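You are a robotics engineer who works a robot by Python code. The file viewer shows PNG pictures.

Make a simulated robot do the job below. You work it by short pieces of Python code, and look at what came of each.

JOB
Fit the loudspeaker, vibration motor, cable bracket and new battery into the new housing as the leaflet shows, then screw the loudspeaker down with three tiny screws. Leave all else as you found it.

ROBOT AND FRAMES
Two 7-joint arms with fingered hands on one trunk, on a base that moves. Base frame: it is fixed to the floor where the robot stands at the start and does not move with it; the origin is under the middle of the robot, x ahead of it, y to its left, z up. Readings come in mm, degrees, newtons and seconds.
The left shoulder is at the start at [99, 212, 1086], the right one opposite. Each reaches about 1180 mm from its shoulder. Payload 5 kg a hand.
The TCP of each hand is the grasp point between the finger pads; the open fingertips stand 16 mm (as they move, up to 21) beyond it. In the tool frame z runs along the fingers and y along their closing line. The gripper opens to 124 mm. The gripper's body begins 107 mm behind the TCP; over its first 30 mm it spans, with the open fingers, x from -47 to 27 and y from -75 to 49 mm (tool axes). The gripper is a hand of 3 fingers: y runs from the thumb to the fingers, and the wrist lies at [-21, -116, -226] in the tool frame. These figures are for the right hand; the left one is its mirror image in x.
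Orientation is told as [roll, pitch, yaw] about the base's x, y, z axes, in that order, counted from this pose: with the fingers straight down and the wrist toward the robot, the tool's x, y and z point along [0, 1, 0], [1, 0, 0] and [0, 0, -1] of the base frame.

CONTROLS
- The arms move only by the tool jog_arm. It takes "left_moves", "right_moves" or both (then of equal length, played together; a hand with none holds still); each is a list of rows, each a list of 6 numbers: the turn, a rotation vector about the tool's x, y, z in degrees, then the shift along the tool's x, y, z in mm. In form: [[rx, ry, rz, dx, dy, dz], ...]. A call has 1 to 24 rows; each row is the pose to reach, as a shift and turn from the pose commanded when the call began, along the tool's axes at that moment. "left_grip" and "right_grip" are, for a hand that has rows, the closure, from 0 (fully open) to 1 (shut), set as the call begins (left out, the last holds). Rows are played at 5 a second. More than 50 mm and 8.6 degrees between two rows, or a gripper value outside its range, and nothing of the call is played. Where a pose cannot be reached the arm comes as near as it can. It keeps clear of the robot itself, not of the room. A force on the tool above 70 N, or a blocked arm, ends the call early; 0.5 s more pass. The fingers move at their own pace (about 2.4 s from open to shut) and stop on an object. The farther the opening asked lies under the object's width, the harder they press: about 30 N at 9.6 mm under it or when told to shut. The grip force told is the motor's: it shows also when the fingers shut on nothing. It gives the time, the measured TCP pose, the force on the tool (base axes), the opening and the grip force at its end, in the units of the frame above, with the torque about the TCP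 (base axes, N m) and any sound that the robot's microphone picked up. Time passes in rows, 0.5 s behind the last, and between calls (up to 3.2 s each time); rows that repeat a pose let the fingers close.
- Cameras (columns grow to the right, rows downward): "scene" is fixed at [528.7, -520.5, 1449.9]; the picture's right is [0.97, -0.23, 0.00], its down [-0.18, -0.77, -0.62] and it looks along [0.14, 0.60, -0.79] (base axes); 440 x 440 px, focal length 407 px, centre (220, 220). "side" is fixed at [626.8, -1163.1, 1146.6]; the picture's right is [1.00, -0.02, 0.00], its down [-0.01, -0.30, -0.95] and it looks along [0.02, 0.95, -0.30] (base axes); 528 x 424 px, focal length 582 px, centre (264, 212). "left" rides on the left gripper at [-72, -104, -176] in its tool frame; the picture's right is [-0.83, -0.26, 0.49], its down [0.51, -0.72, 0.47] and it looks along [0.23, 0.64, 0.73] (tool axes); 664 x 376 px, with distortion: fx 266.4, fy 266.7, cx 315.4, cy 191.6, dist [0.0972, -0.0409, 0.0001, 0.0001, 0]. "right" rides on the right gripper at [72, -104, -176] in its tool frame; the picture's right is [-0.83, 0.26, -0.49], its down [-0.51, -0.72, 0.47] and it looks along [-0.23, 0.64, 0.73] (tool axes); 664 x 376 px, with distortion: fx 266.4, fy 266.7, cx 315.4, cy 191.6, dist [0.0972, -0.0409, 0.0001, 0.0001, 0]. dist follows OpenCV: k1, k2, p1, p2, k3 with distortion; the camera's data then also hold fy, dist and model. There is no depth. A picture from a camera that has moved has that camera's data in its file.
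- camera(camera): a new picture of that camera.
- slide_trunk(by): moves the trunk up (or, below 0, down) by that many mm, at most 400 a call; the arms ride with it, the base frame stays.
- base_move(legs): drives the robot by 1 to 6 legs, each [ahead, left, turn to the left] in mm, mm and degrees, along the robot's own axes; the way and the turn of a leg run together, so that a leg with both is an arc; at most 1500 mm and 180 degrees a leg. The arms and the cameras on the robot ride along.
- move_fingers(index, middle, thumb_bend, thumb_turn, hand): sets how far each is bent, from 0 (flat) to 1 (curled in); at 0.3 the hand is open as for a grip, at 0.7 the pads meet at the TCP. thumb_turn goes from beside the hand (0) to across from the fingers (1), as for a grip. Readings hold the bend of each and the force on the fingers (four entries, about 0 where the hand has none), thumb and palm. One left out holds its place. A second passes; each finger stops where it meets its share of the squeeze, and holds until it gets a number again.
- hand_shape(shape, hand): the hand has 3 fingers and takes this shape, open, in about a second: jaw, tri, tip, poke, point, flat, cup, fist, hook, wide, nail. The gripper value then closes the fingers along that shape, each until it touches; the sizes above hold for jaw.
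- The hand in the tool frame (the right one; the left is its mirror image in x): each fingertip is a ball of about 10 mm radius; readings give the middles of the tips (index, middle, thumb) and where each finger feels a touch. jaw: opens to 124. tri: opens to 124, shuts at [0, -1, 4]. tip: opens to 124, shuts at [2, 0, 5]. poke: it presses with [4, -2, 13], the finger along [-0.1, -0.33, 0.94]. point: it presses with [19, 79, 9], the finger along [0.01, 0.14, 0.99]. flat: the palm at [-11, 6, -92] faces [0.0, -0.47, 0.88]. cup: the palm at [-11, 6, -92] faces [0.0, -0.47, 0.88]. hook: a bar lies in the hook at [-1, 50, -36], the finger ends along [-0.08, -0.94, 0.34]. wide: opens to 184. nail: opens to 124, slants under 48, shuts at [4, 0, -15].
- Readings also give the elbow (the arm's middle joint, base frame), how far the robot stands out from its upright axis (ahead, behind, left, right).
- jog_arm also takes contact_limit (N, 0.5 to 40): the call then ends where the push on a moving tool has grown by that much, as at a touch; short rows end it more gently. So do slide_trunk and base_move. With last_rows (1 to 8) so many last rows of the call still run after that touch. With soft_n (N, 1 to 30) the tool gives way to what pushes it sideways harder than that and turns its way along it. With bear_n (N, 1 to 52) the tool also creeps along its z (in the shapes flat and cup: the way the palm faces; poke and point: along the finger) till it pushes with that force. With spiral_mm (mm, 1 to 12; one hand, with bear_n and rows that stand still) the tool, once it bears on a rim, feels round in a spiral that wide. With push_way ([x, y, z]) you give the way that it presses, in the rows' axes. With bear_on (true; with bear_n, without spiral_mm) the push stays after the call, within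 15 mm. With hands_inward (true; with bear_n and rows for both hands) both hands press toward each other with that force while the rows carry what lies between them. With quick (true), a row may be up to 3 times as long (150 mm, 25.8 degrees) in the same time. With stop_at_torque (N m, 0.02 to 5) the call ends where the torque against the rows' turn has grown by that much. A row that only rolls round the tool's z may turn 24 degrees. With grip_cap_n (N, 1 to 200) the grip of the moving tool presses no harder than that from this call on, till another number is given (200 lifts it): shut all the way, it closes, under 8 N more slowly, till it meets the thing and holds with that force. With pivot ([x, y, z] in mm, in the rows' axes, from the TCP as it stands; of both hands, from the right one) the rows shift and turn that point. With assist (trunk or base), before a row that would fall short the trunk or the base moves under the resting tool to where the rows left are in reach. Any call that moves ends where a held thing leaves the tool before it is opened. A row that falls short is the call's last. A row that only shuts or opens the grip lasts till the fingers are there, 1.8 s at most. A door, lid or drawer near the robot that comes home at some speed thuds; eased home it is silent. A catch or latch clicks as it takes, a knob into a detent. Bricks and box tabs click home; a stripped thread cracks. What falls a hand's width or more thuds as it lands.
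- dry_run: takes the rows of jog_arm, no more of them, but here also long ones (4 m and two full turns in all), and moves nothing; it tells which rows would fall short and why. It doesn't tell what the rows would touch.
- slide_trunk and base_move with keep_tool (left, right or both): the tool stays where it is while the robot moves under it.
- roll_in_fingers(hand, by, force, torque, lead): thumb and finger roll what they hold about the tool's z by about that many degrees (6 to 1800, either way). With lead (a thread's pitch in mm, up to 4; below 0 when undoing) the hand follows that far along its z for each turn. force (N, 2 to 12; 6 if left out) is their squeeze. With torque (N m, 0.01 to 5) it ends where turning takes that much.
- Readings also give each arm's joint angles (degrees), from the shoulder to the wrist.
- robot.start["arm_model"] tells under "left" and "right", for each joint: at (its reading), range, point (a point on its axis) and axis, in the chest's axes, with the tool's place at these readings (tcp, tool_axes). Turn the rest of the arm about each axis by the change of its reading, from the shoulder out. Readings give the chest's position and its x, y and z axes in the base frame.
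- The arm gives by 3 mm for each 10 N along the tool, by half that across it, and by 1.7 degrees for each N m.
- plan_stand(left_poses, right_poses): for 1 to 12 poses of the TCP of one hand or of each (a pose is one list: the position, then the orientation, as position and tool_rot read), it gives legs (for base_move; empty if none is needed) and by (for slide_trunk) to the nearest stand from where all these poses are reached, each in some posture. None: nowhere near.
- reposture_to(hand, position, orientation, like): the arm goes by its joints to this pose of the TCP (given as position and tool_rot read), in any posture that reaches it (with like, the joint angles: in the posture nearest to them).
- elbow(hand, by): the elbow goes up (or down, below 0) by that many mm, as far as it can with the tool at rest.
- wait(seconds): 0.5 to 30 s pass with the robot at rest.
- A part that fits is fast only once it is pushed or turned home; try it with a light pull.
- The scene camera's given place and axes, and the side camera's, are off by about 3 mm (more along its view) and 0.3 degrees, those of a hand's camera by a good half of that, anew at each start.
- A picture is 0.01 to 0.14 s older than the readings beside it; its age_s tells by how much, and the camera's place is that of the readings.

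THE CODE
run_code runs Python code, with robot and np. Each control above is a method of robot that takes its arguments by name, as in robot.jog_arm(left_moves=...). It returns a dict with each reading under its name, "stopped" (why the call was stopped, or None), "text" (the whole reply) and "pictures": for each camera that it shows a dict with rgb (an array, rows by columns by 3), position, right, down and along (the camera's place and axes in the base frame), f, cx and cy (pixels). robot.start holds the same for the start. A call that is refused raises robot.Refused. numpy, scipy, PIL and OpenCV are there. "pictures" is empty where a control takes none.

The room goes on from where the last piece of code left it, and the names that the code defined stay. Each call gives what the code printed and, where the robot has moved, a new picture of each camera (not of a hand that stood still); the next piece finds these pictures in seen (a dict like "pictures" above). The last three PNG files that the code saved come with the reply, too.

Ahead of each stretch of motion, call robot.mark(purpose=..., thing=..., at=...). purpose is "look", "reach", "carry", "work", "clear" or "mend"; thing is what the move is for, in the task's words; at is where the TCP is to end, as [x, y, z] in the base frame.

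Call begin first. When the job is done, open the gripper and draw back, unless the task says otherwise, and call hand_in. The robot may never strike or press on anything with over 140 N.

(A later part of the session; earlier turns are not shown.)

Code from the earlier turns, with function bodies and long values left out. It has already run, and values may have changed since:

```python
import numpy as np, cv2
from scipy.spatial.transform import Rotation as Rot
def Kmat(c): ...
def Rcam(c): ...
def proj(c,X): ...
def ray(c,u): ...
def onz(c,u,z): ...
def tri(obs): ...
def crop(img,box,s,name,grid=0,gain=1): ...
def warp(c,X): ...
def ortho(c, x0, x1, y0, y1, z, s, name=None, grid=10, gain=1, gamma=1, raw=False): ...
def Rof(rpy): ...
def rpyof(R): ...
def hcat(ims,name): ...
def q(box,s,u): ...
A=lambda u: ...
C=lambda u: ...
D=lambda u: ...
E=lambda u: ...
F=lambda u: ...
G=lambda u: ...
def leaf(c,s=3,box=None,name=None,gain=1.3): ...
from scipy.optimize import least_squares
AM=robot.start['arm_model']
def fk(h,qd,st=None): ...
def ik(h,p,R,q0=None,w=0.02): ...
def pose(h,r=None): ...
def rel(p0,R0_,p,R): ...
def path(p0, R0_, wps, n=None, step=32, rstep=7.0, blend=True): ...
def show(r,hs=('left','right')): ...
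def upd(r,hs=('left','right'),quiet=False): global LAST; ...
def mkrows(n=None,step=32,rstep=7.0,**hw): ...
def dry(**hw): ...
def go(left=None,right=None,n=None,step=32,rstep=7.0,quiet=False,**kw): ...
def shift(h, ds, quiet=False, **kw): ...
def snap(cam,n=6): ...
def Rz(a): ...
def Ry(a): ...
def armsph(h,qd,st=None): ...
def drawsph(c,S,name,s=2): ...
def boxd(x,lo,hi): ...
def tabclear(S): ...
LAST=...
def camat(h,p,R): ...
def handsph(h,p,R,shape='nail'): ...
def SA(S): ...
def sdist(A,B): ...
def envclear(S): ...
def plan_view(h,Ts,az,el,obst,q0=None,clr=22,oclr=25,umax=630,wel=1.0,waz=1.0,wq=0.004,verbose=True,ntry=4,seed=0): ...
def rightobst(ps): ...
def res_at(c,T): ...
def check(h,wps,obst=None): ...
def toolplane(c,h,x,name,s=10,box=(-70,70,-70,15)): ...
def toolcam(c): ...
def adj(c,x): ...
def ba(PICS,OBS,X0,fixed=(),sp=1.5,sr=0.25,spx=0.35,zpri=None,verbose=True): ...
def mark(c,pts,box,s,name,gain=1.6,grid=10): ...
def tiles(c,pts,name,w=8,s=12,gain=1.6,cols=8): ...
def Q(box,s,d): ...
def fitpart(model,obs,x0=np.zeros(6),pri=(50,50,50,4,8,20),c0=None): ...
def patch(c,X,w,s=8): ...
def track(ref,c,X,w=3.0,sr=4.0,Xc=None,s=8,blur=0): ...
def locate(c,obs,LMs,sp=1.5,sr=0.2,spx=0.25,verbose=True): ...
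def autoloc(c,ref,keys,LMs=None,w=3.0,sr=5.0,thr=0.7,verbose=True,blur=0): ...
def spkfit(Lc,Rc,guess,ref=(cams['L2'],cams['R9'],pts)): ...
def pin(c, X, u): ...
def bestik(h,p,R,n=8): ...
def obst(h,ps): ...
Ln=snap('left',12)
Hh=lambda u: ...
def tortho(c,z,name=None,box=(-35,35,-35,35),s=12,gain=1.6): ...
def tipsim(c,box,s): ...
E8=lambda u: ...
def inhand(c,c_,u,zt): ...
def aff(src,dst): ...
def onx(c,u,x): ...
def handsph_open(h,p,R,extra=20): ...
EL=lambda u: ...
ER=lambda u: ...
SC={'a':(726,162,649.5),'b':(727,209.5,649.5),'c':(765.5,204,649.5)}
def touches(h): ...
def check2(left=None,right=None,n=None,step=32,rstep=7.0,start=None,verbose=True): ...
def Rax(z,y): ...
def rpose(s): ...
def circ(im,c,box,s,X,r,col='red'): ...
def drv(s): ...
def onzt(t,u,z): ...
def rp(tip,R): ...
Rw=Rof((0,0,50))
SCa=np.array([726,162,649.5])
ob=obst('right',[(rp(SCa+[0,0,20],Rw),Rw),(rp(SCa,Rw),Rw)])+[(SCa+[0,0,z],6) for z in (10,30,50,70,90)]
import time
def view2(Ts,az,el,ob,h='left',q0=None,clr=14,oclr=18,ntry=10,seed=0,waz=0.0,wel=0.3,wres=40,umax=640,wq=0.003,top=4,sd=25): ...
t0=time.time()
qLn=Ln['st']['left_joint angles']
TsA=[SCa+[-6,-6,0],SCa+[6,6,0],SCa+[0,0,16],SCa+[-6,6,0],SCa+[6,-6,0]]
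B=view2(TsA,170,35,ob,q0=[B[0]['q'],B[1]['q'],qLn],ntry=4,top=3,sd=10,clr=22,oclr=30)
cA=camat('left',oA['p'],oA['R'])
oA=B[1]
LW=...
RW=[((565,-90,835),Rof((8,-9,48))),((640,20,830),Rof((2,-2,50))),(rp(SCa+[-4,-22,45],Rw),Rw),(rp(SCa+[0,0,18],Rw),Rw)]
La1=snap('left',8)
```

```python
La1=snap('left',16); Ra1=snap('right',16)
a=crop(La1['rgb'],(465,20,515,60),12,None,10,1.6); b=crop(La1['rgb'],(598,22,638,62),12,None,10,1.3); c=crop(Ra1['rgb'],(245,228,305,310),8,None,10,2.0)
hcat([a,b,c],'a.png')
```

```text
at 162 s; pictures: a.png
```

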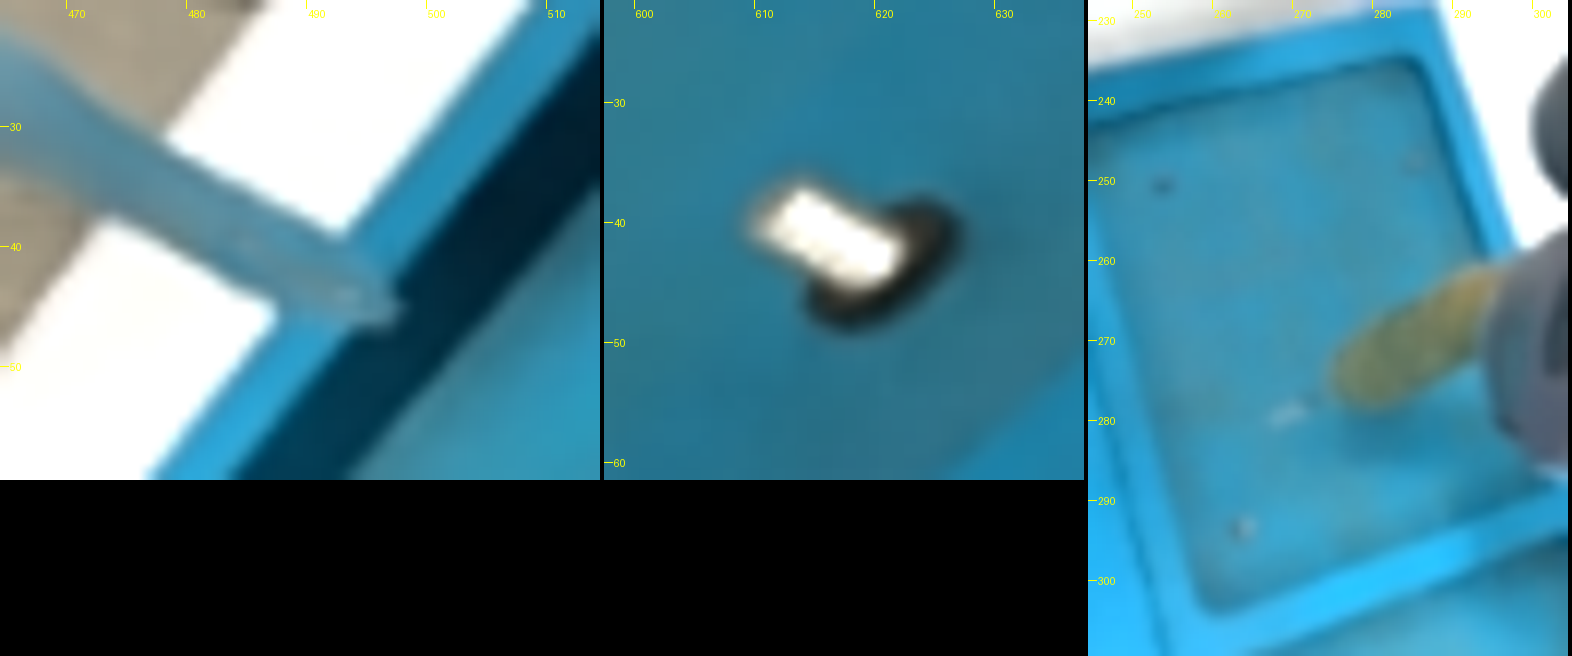

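```python
tiles(La1,{'b':(455.5,177.5),'c':(455.3,108)},'a.png',w=10,s=16,gain=1.3)
OB={'L':{'a':(619.8,42.9),'b':(457,178),'c':(456.6,108.7),'tip':(497.3,46.2),'col':(403,3.5)},'R':{'a':(263.7,293.5),'b':(253.6,250.8),'c':(285.3,247.5),'tip':(267.3,280.5)}}
del OB['L']['col']
cc,XX=ba({'L':La1,'R':Ra1},OB,{'a':(726,162,649),'b':(727,209.5,649),'c':(765.5,204,649),'tip':(726,165,668)},zpri={'a':0.7,'b':0.7,'c':0.7})
print(XX['tip']-XX['a'])
pr,Rr=pose('right'); print(Rr.T@(XX['tip']-pr-(cc['R']['position']-Ra1['position'])))
L_=cc['L']
# screw size
A=XX['a']; 
for dz in (0,1,2,2.5,3): print(dz,proj(L_,A+[0,0,dz]))
print(proj(L_,A+[0,1.1,0]),proj(L_,A+[0,-1.1,0]))
```

```text
L [-0.42 -1.36  0.35  0.03 -0.01  0.02] {'a': [-0.0, 0.0], 'b': [-0.0, 0.0], 'c': [-0.0, 0.0], 'tip': [0.0, -0.0]}
R [ 0.41  1.38  0.06  0.13 -0.07 -0.  ] {'a': [0.0, 0.1], 'b': [0.1, 0.1], 'c': [0.0, 0.1], 'tip': [-0.1, -0.3]}
a [726.58 158.91 648.96]
b [727.69 207.01 649.11]
c [768.17 202.23 648.82]
tip [724.83 168.49 670.79]
[-1.75  9.58 21.83]
[ 1.85 -5.85 98.77]
0 [619.79  42.91]
1 [616.1   40.83]
2 [612.38  38.74]
2.5 [610.51  37.7 ]
3 [608.63  36.66]
[614.46  47.67] [625.15  38.08]
at 162 s; pictures: a.png
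```

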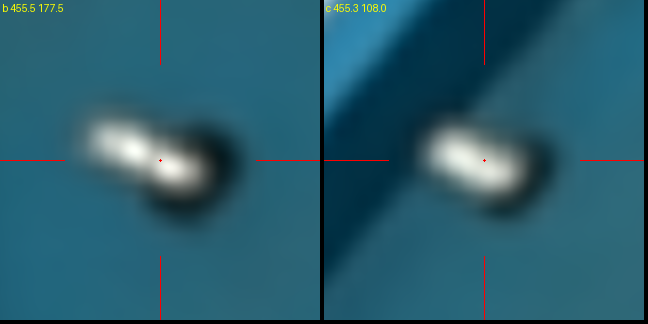

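```python
robot.mark(purpose='reach',thing='first tiny screw',at=[731.6,160.1,753])
r=shift('right',[(0.9,-5,-5),(1.6,-8.8,-11.5),(1.75,-9.6,-16)])
La2=snap('left',8); Ra2=snap('right',8)
a=crop(La2['rgb'],(560,0,650,70),10,None,10,1.4); c=crop(Ra2['rgb'],(245,250,305,310),10,None,10,2.0)
hcat([a,c],'a.png')
```

```text
t 163.3 stopped: None
  right [730.5, 158.5, 753.2] [0.4, -0.2, 50.0] F [0.6, 0.4, 0.3] T [0.0, 0.01, 0.01] w 0.0 g 4.3 ff [6.6, 0.0, 0.0, 0.0, 6.2, 0.1]
     tips [[4.2, 4.8, 5.3], [-13.5, -3.0, -68.0], [-0.5, -16.0, 4.4]] q [71.3, 10.8, -49.4, 93.6, 36.7, -74.0, 4.2]
   > right_touch: [[0.4, -1.2, 5.0], -, [-1.1, -7.7, 3.9]]
   > right joints allow a turn about the tool's z of: [110.0, -180.0]
at 163 s; pictures: scene, right, side, a.png
```

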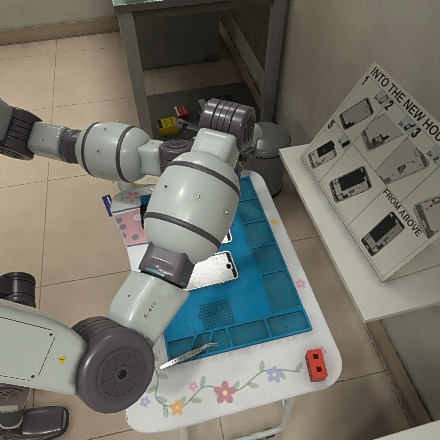

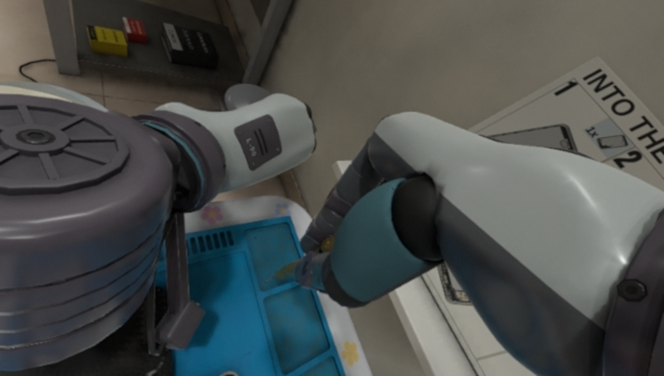

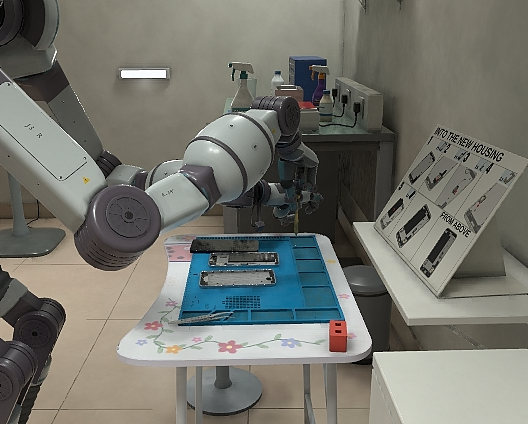

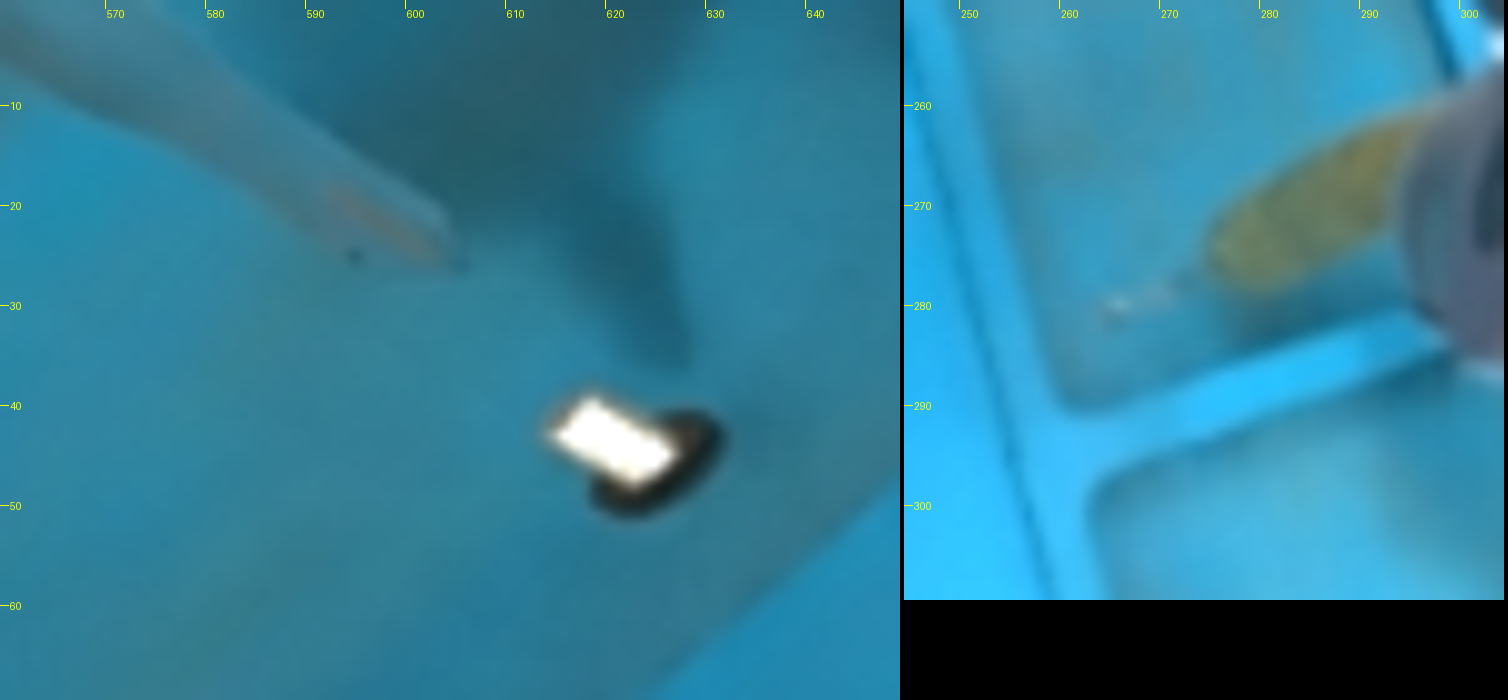

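```python
A=XX['a']
def relpos(obs,A):
    # obs: list of (cam, ref pixel, target pixel); cameras shifted so that A falls on ref pixel
    o=[]
    for c,ua,ut in obs:
        d=dict(c); p=np.array(c['position'],float); r_=ray(c,ua); d['position']=A-r_*((A-p)@r_); o.append((d,ut))
    X,e=tri(o); return X-A,e
print(relpos([(La2,(624.6,45.3),(605.5,25.5)),(Ra2,(265.3,280.7),(267.3,280.5))],A))
```

```text
(array([-0.89, -1.27,  7.18]), [array([ 0.07, -0.08]), array([ 0.02, -0.02])])
at 163 s; pictures: none, as the robot has not moved
```

```python
r=shift('right',[(0.4,0.8,-2),(0.6,1.3,-4.2)])
La3=snap('left',8); Ra3=snap('right',8)
a=crop(La3['rgb'],(570,0,660,70),10,None,10,1.4); c=crop(Ra3['rgb'],(245,250,305,310),10,None,10,2.0)
hcat([a,c],'a.png')
```

```text
t 164.1 stopped: None
  right [731.0, 159.2, 749.5] [0.3, -0.2, 50.0] F [-0.4, 0.0, 0.5] T [-0.01, 0.0, 0.03] w 0.0 g 4.8 ff [6.6, 0.0, 0.1, 0.0, 6.5, 0.1]
     tips [[4.2, 4.8, 5.3], [-13.5, -3.0, -68.0], [-0.5, -16.0, 4.4]] q [71.2, 10.7, -49.6, 93.1, 36.5, -73.5, 4.1]
   > right_touch: [[-0.2, -0.9, 4.9], -, [-0.3, -7.9, 3.8]]
   > right joints allow a turn about the tool's z of: [110.0, -180.0]
at 164 s; pictures: scene, right, side, a.png
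```

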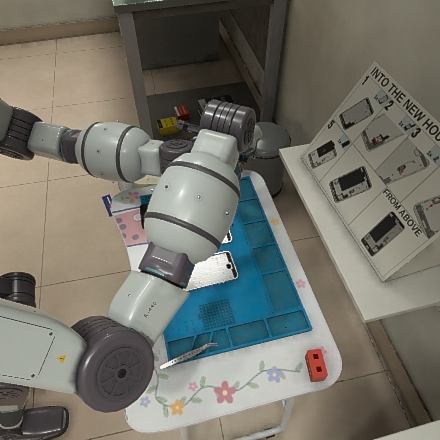

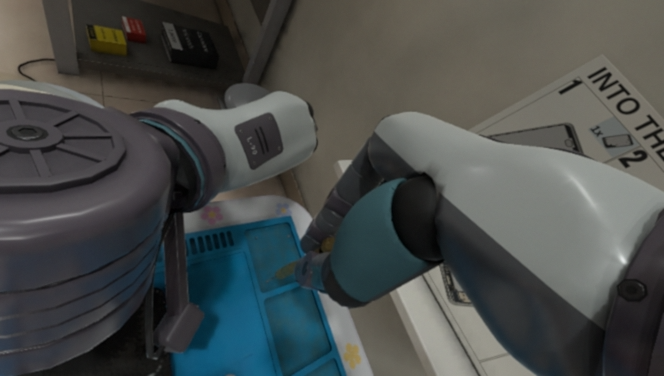

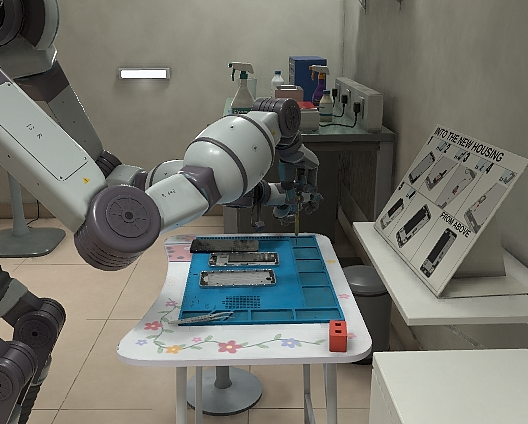

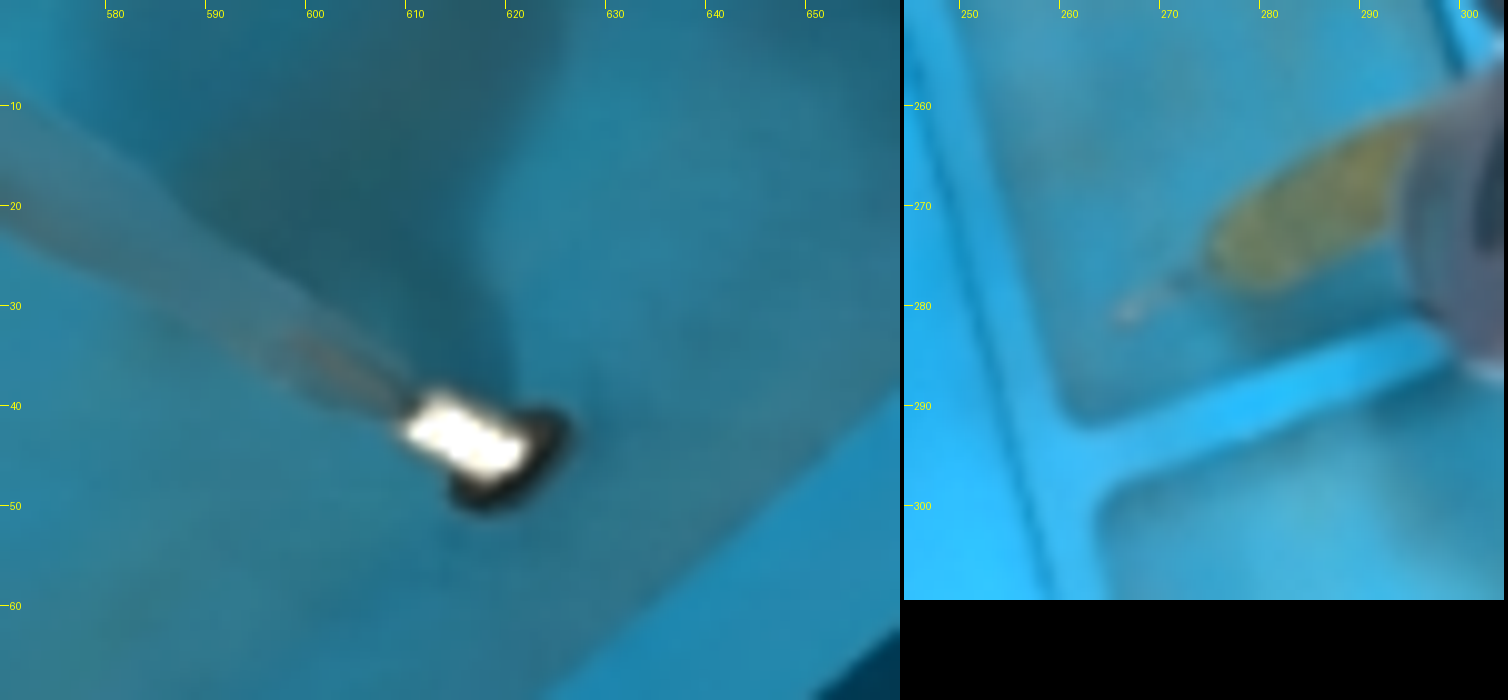

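```python
def ecc(a,b,box,mask=None,mode=cv2.MOTION_TRANSLATION):
    A_=cv2.GaussianBlur(np.asarray(a['rgb'],np.float32).mean(2),(0,0),0.8); B_=cv2.GaussianBlur(np.asarray(b['rgb'],np.float32).mean(2),(0,0),0.8)
    T=A_[box[1]:box[3],box[0]:box[2]]; m=cv2.matchTemplate(B_[max(box[1]-15,0):box[3]+15,max(box[0]-15,0):box[2]+15],T,cv2.TM_CCOEFF_NORMED)
    i,j=np.unravel_index(m.argmax(),m.shape); W=np.array([[1,0,max(box[0]-15,0)+j],[0,1,max(box[1]-15,0)+i]],np.float32)
    try: cc_,W=cv2.findTransformECC(T,B_,W,mode,(3,60,1e-5),None,1)
    except Exception as e: cc_=-1
    return (W[:,2]-box[:2]).round(2),round(cc_,3)
for nm,box in (('b',(446,168,468,188)),('c',(446,99,468,119)),('corner',(480,180,510,205)),('rim',(625,55,660,90)),('a',(613,36,630,53))):
    print(nm,ecc(La1,La2,box),ecc(La1,La3,box))
hcat([crop(c['rgb'],(590,20,664,90),7,None,10,1.3) for c in (La1,La2,La3)],'a.png')
```

```text
b (array([2.77, 1.22]), 0.991) (array([2.7 , 1.14]), 0.987)
c (array([2.38, 0.99]), 0.996) (array([2.25, 1.09]), 0.993)
corner (array([4.07, 1.29]), 0.995) (array([3.85, 1.26]), 0.995)
rim (array([2.59, 4.52]), 0.998) (array([2.19, 4.67]), 0.998)
a (array([4.37, 2.28]), 0.997) (array([-0.37,  2.13]), 0.99)
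at 164 s; pictures: a.png
```

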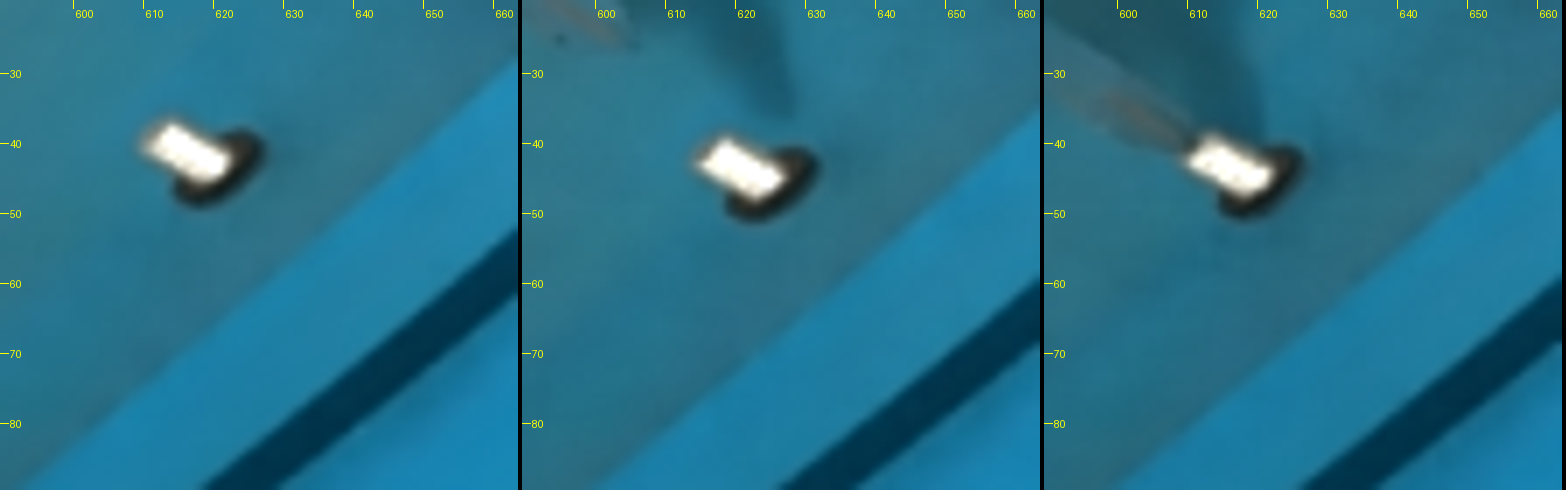

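```python
robot.mark(purpose='carry',thing='first tiny screw',at=[731,159.2,754.5])
r=shift('right',[(0,0,2.5),(0,0,5)])
La4=snap('left',12); Ra4=snap('right',8)
a=crop(La4['rgb'],(560,0,650,70),10,None,10,1.4); c=crop(Ra4['rgb'],(245,250,305,310),10,None,10,2.0)
hcat([a,c],'a.png')
```

```text
t 164.9 stopped: None
  right [732.2, 160.1, 754.4] [0.3, -0.2, 50.0] F [0.6, -0.7, -0.8] T [-0.01, -0.04, -0.01] w 0.0 g 4.3 ff [6.7, 0.1, 0.0, 0.1, 6.3, 0.0]
     tips [[4.2, 4.8, 5.3], [-13.5, -3.0, -68.0], [-0.5, -16.0, 4.4]] q [71.4, 10.7, -49.4, 93.4, 36.6, -74.1, 4.2]
   > right_touch: [[0.3, -0.6, 5.8], -, [-1.0, -7.5, 4.3]]
   > right joints allow a turn about the tool's z of: [110.0, -180.0]
at 165 s; pictures: scene, right, side, a.png
```

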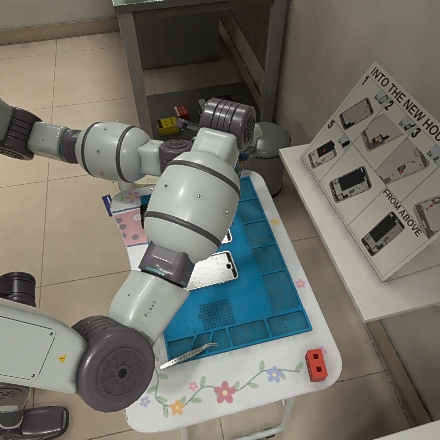

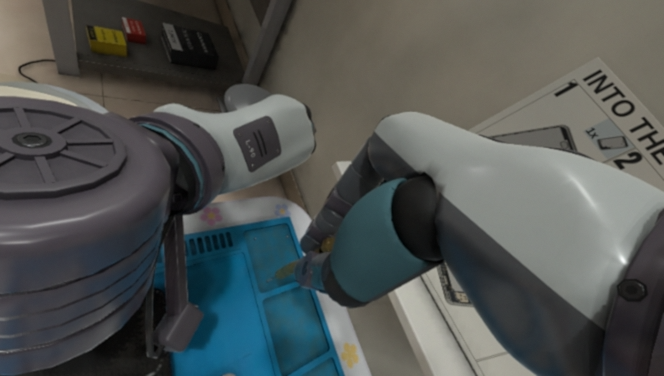

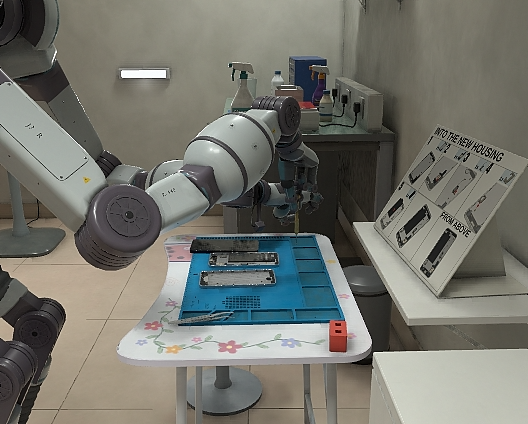

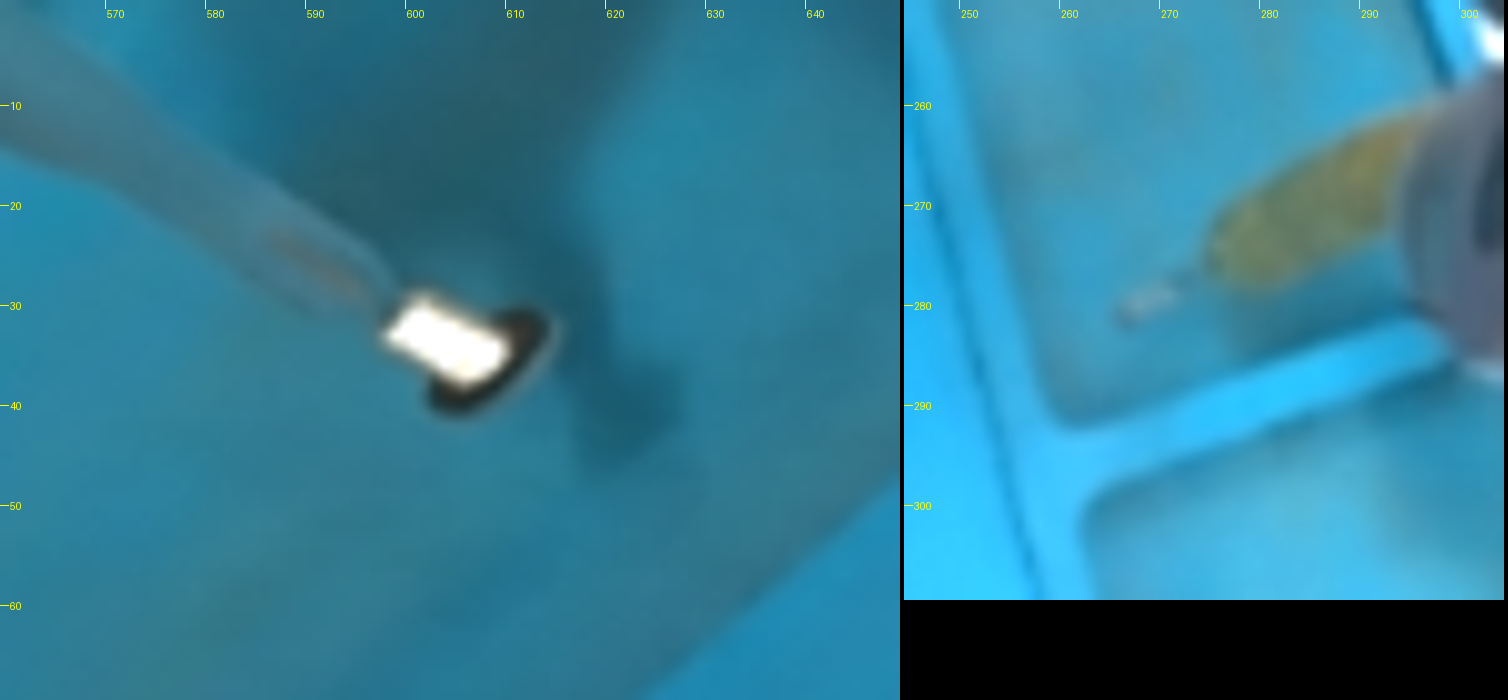

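```python
robot.mark(purpose='work',thing='first tiny screw (turn it head up on the bit)',at=[732,160,748])
def lookL(box=(580,10,660,70),s=12,n=8,gain=1.4,name='a.png'):
    c=snap('left',n); crop(c['rgb'],box,s,name,10,gain); return c
r=shift('right',[(0,0,-2),(0,0,-4),(0,0.2,-5.3)],contact_limit=1.5)
La5=lookL()
```

```text
t 165.9 stopped: None
  right [732.0, 160.8, 749.1] [0.3, -0.2, 50.0] F [-0.1, -0.1, 0.1] T [0.0, 0.03, 0.01] w 0.0 g 4.4 ff [6.6, 0.0, 0.0, 0.0, 6.3, 0.0]
     tips [[4.2, 4.8, 5.3], [-13.5, -3.0, -68.0], [-0.5, -16.0, 4.4]] q [71.2, 10.5, -49.6, 93.0, 36.5, -73.6, 4.1]
   > right_touch: [[-0.2, -0.9, 5.1], -, [-0.8, -8.5, 4.4]]
   > right joints allow a turn about the tool's z of: [110.0, -180.0]
at 166 s; pictures: scene, right, side, a.png
```

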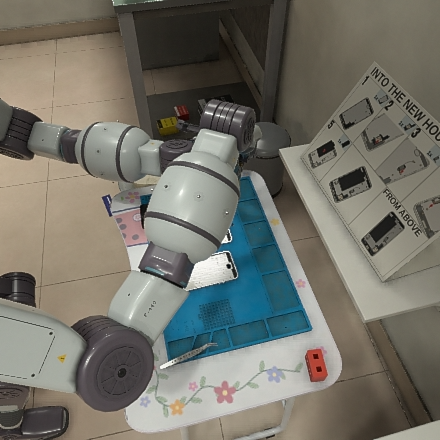

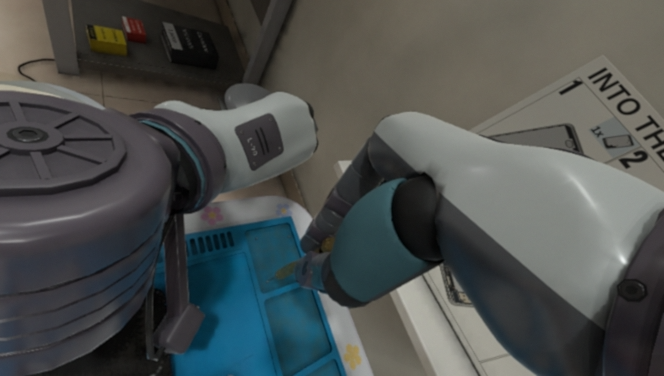

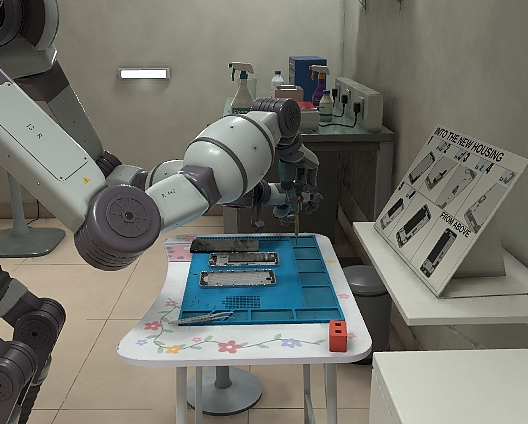

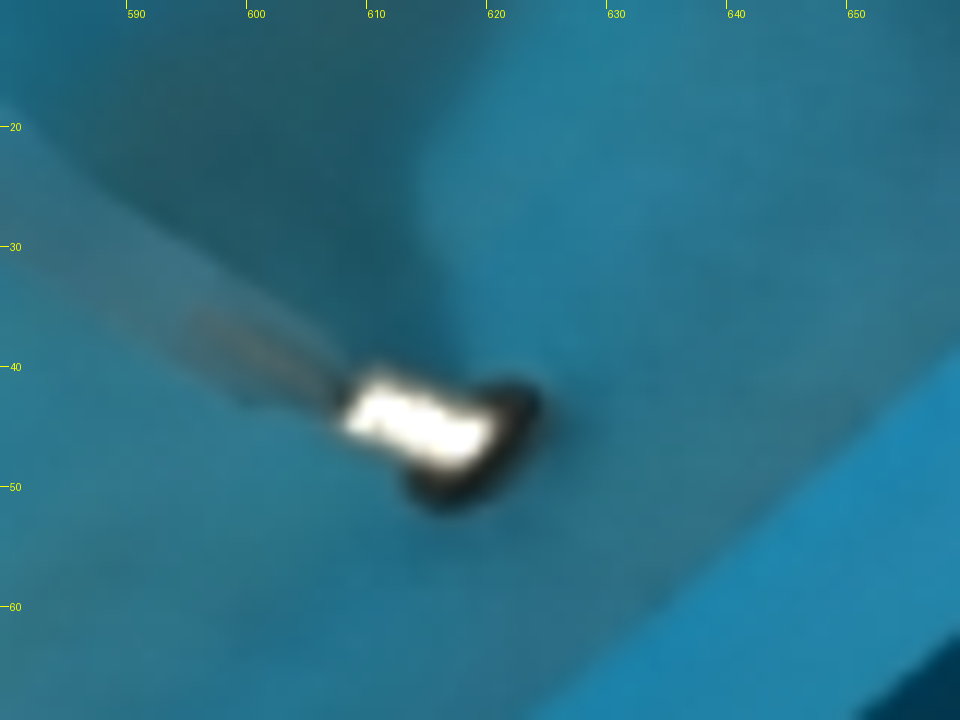

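```python
r=shift('right',[(0,0.3,-0.8),(0,0.7,-1.6)],contact_limit=1.5)
La6=lookL()
```

```text
t 167.1 stopped: stopped in row 2 (right hand): the force on the tool changed by as much as was asked; the commanded pose now lies on the row's line, as far along as the tool got
  right [732.0, 160.7, 748.9] [0.3, -0.2, 50.0] F [-0.6, 1.0, 0.0] T [0.01, 0.01, 0.01] w 0.0 g 4.7 ff [6.7, 0.0, 0.1, 0.0, 6.4, 0.0]
     tips [[4.2, 4.8, 5.3], [-13.5, -3.0, -68.0], [-0.5, -16.0, 4.4]] q [71.2, 10.6, -49.5, 93.0, 36.4, -73.6, 4.0]
   > right_touch: [[0.0, -1.4, 5.3], -, [-1.3, -7.5, 3.7]]
   > right joints allow a turn about the tool's z of: [110.0, -180.0]
   > stopped in row 2 (right hand): the force on the tool changed by as much as was asked; the commanded pose now lies on the row's line, as far along as the tool got
at 167 s; pictures: scene, side, a.png
```

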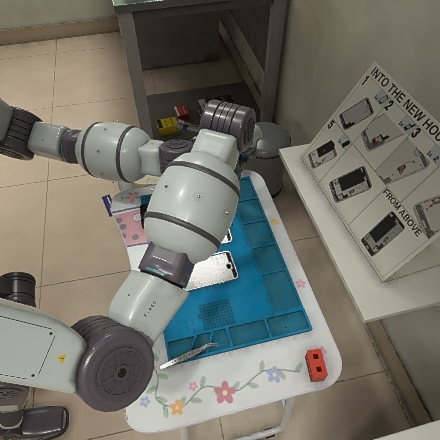

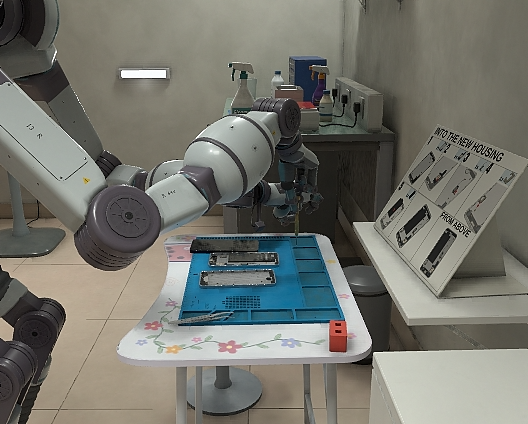

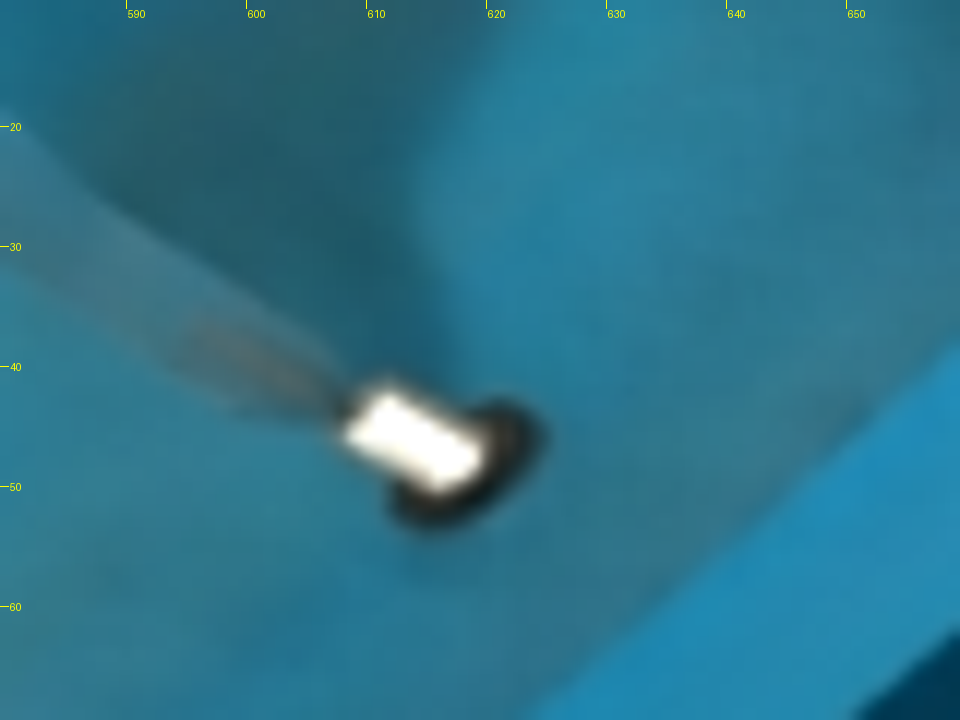

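```python
r=shift('right',[(0,0.5,0),(0,1.0,0),(0,1.5,0),(0,1.8,0)],bear_n=1)
La7=lookL()
```

```text
t 168.2 stopped: None
  right [731.1, 162.5, 748.0] [0.3, -0.2, 50.0] F [-0.6, -0.2, 2.2] T [0.01, 0.0, -0.01] w 0.0 g 4.5 ff [6.6, 0.0, 0.1, 0.0, 6.5, 0.0]
     tips [[4.2, 4.8, 5.3], [-13.5, -3.0, -68.0], [-0.5, -16.0, 4.4]] q [71.2, 10.4, -49.6, 92.9, 36.4, -73.5, 4.1]
   > right_touch: [[-0.1, -1.5, 5.0], -, [-0.9, -7.4, 4.3]]
   > right joints allow a turn about the tool's z of: [110.0, -180.0]
at 168 s; pictures: scene, side, a.png
```

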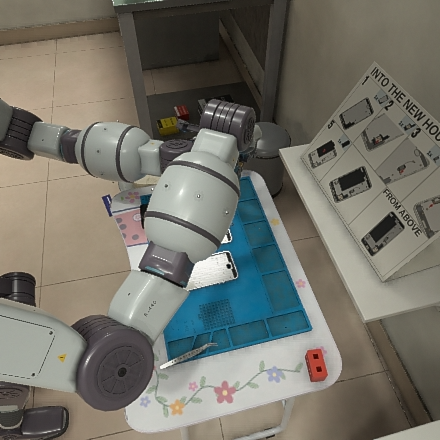

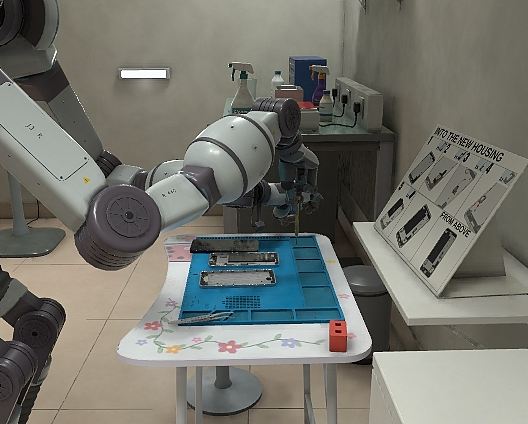

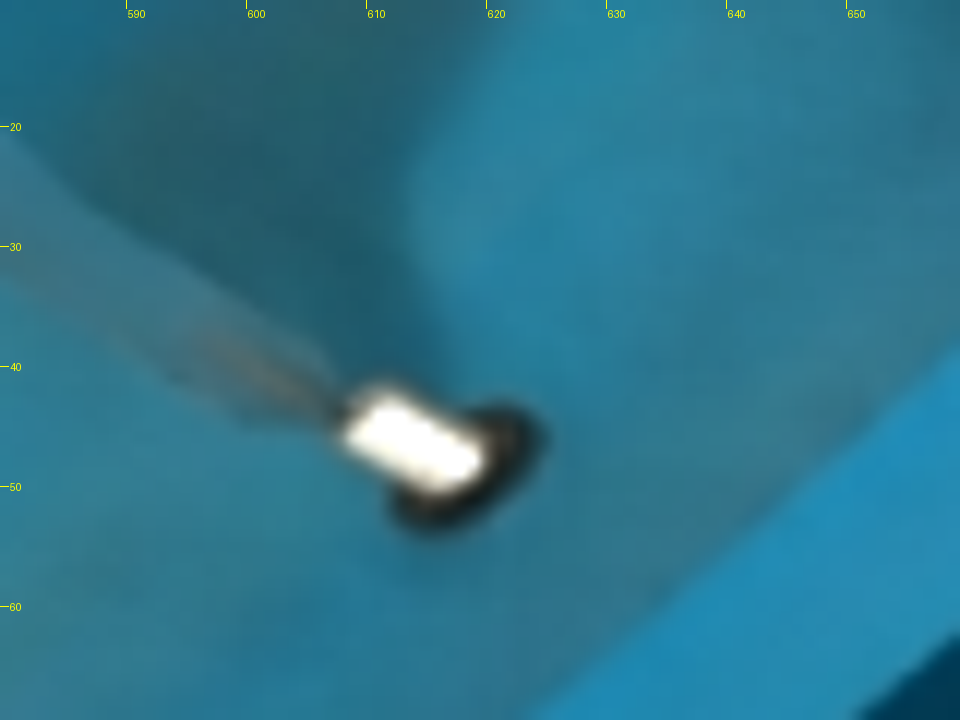

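```python
crop(La1['rgb'],(410,0,664,230),5,'a.png',10,1.5)
```

```text
at 168 s; pictures: a.png
```

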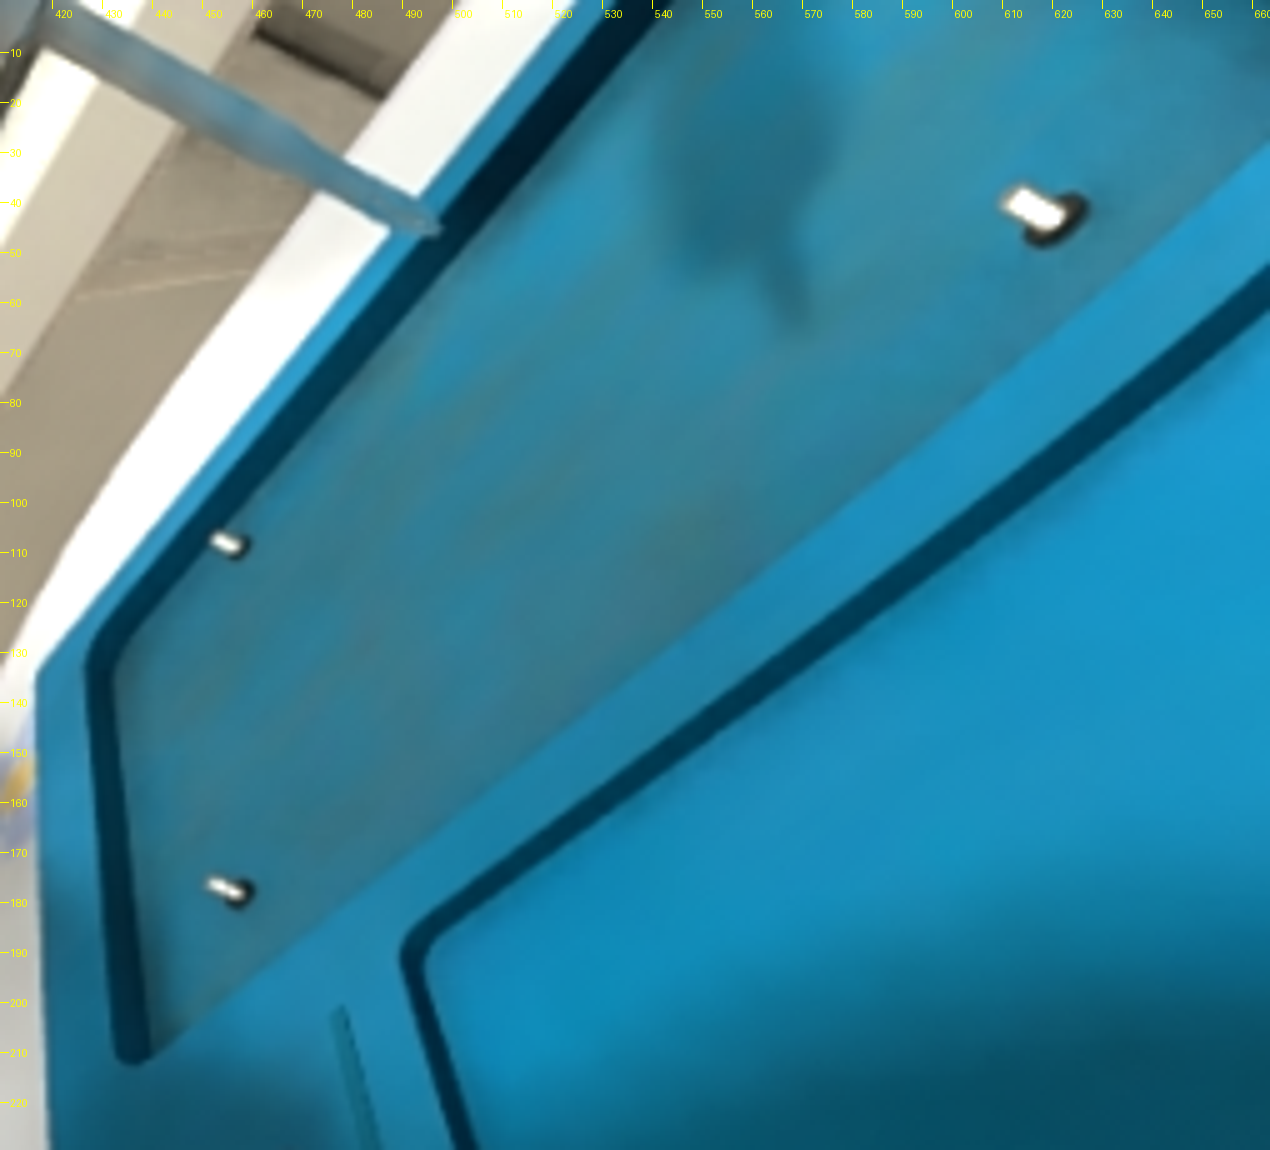

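```python
L_=cc['L']; bx=(410,0,664,230)
def onx(c,u,x,ax=0):
    d=ray(c,u); p=np.array(c['position']); return p+d*(x-p[ax])/d[ax]
zf=648.5
for bot,top in (((560,135),(520,125)),((300,440),(275,425))):
    Bq=onz(L_,q(bx,5,bot),zf); print('far',Bq,onx(L_,q(bx,5,top),Bq[0]))
Bq=onz(L_,q(bx,5,(135,900)),zf); print('left',Bq,onx(L_,q(bx,5,(103,900)),Bq[1],1))
for z in (651,651.5):
    print(z,'near inner top',[onz(L_,q(bx,5,u),z) for u in ((1265,147),(800,550),(160,1055))])
    print('   outer top',[onz(L_,q(bx,5,u),z) for u in ((1265,268),(800,638))])
x_=onz(L_,q(bx,5,(1265,268)),651.3)[0]; print(onx(L_,q(bx,5,(1265,315)),x_))
```

```text
far [774.2  170.36 648.5 ] [774.2  170.83 651.32]
far [773.56 194.5  648.5 ] [773.56 194.26 651.11]
left [737.17 217.89 648.5 ] [735.46 217.89 651.49]
651 near inner top [array([717.62, 153.34, 651.  ]), array([716.89, 171.57, 651.  ]), array([716.17, 213.72, 651.  ])]
   outer top [array([712.48, 156.07, 651.  ]), array([712.09, 173.25, 651.  ])]
651.5 near inner top [array([716.94, 153.34, 651.5 ]), array([716.22, 171.39, 651.5 ]), array([715.51, 213.13, 651.5 ])]
   outer top [array([711.85, 156.04, 651.5 ]), array([711.46, 173.06, 651.5 ])]
[712.1  157.15 649.74]
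at 168 s; pictures: none, as the robot has not moved
```

```python
def hp(c,s1=0.8,s2=6):
    g=np.log(np.asarray(c['rgb'],np.float32).mean(2)+12); return cv2.GaussianBlur(g,(0,0),s1)-cv2.GaussianBlur(g,(0,0),s2)
def align(c,ref,mask,z,verbose=True,npts=2500,x0=None):
    # ref: localised picture; mask: bool array over ref; z: plane height (number or function of pixel)
    from scipy.ndimage import map_coordinates as mc
    x=np.zeros(6) if x0 is None else x0
    for s1,s2 in ((3,12),(1.5,8),(0.8,5)):
        A_=hp(ref,s1,s2); B_=hp(c,s1,s2); gy,gx=np.gradient(A_); w=np.hypot(gx,gy)*mask
        idx=np.argsort(w.ravel())[::-1][:npts*2:2]; v,u=np.unravel_index(idx,w.shape)
        key=(id(ref),s1,int(mask.sum()),z)
        if key not in _AC: _AC[key]=np.array([onz(ref,(a,b),z) for a,b in zip(u,v)])
        X=_AC[key]; a0=A_[v,u]
        def f(x):
            uu=proj(adj(c,x),X); return np.r_[(mc(B_,[uu[:,1],uu[:,0]],order=1,mode='nearest')-a0)/0.03,x[:3]/1.5*3,x[3:]/0.15*3]
        s=least_squares(f,x,loss='soft_l1',diff_step=None,x_scale=[1,1,1,.3,.3,.3],jac='3-point',max_nfev=25); x=s.x
    d=adj(c,x); d['x']=x
    if verbose: print('align',x.round(2),'rms',np.sqrt(np.mean(s.fun**2)).round(2))
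    return d
_AC={}
refP=dict(cc['L']); mP=np.zeros((376,664),bool); mP[60:330,425:662]=True; mP[0:110,425:664]=False; mP[40:110,640:662]=True; mP[70:110,560:662]=True
r=shift('right',[(0,-1.2,0.7),(0,-1.5,1.4),(-3.5,-0.5,1.4),(-7,1,1.4)])
La8=lookL(); La8_=align(La8,refP,mP,650.8); 
for c in (La3,La4,La6): c_=align(c,refP,mP,650.8); print(proj(c_,A))
print(proj(La8_,A))
```

```text
t 169.2 stopped: None
  right [725.3, 163.2, 750.2] [0.3, -0.2, 50.0] F [-0.1, 0.4, -0.6] T [0.01, 0.0, 0.01] w 0.0 g 4.6 ff [6.6, 0.0, 0.0, 0.0, 6.3, 0.0]
     tips [[4.2, 4.8, 5.3], [-13.5, -3.0, -68.0], [-0.5, -16.0, 4.4]] q [70.8, 10.5, -49.8, 93.9, 35.9, -74.0, 4.7]
   > right_touch: [[-0.3, -0.9, 4.3], -, [-1.3, -7.7, 4.1]]
   > right joints allow a turn about the tool's z of: [110.0, -180.0]
align [-0.12 -0.58  2.4   0.01 -0.08 -0.01] rms 1.11
align [-0.09 -0.43  2.35  0.01 -0.08 -0.  ] rms 1.1
[623.78  45.31]
align [-0.13 -0.5   2.4   0.02 -0.07  0.  ] rms 1.09
[623.54  45.52]
align [-0.13 -0.47  2.35  0.02 -0.07 -0.  ] rms 1.05
[623.54  45.28]
[623.69  45.62]
at 170 s; pictures: scene, right, side, a.png
```

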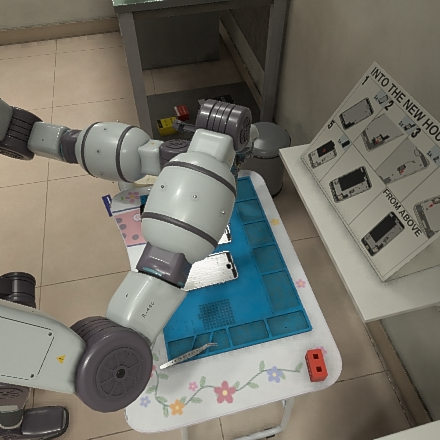

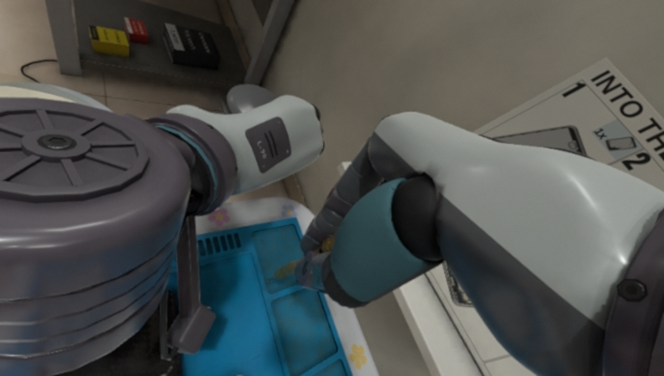

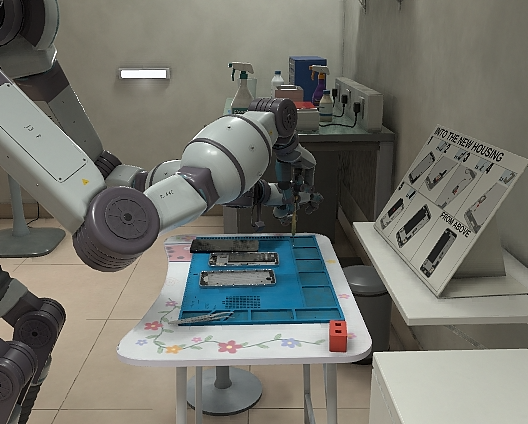

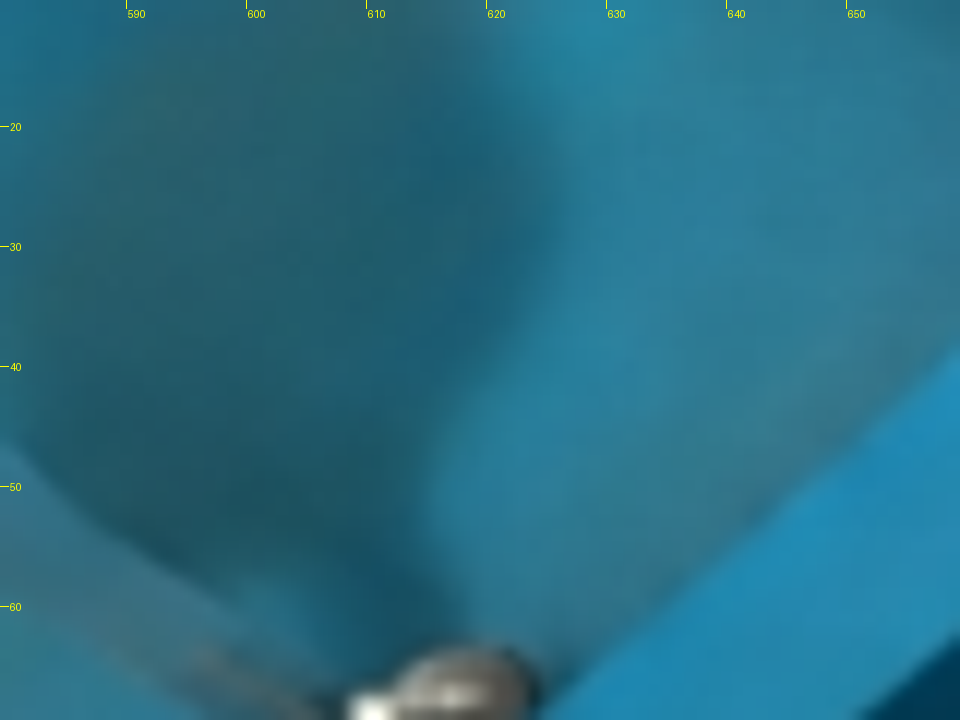

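```python
La8=lookL((585,45,645,95),16,16)
print(proj(La8_,np.array([720,162,651.9])),proj(La8_,np.array([720,162,648.5])))
```

```text
[611.41  65.19] [624.5   72.28]
at 170 s; pictures: a.png
```

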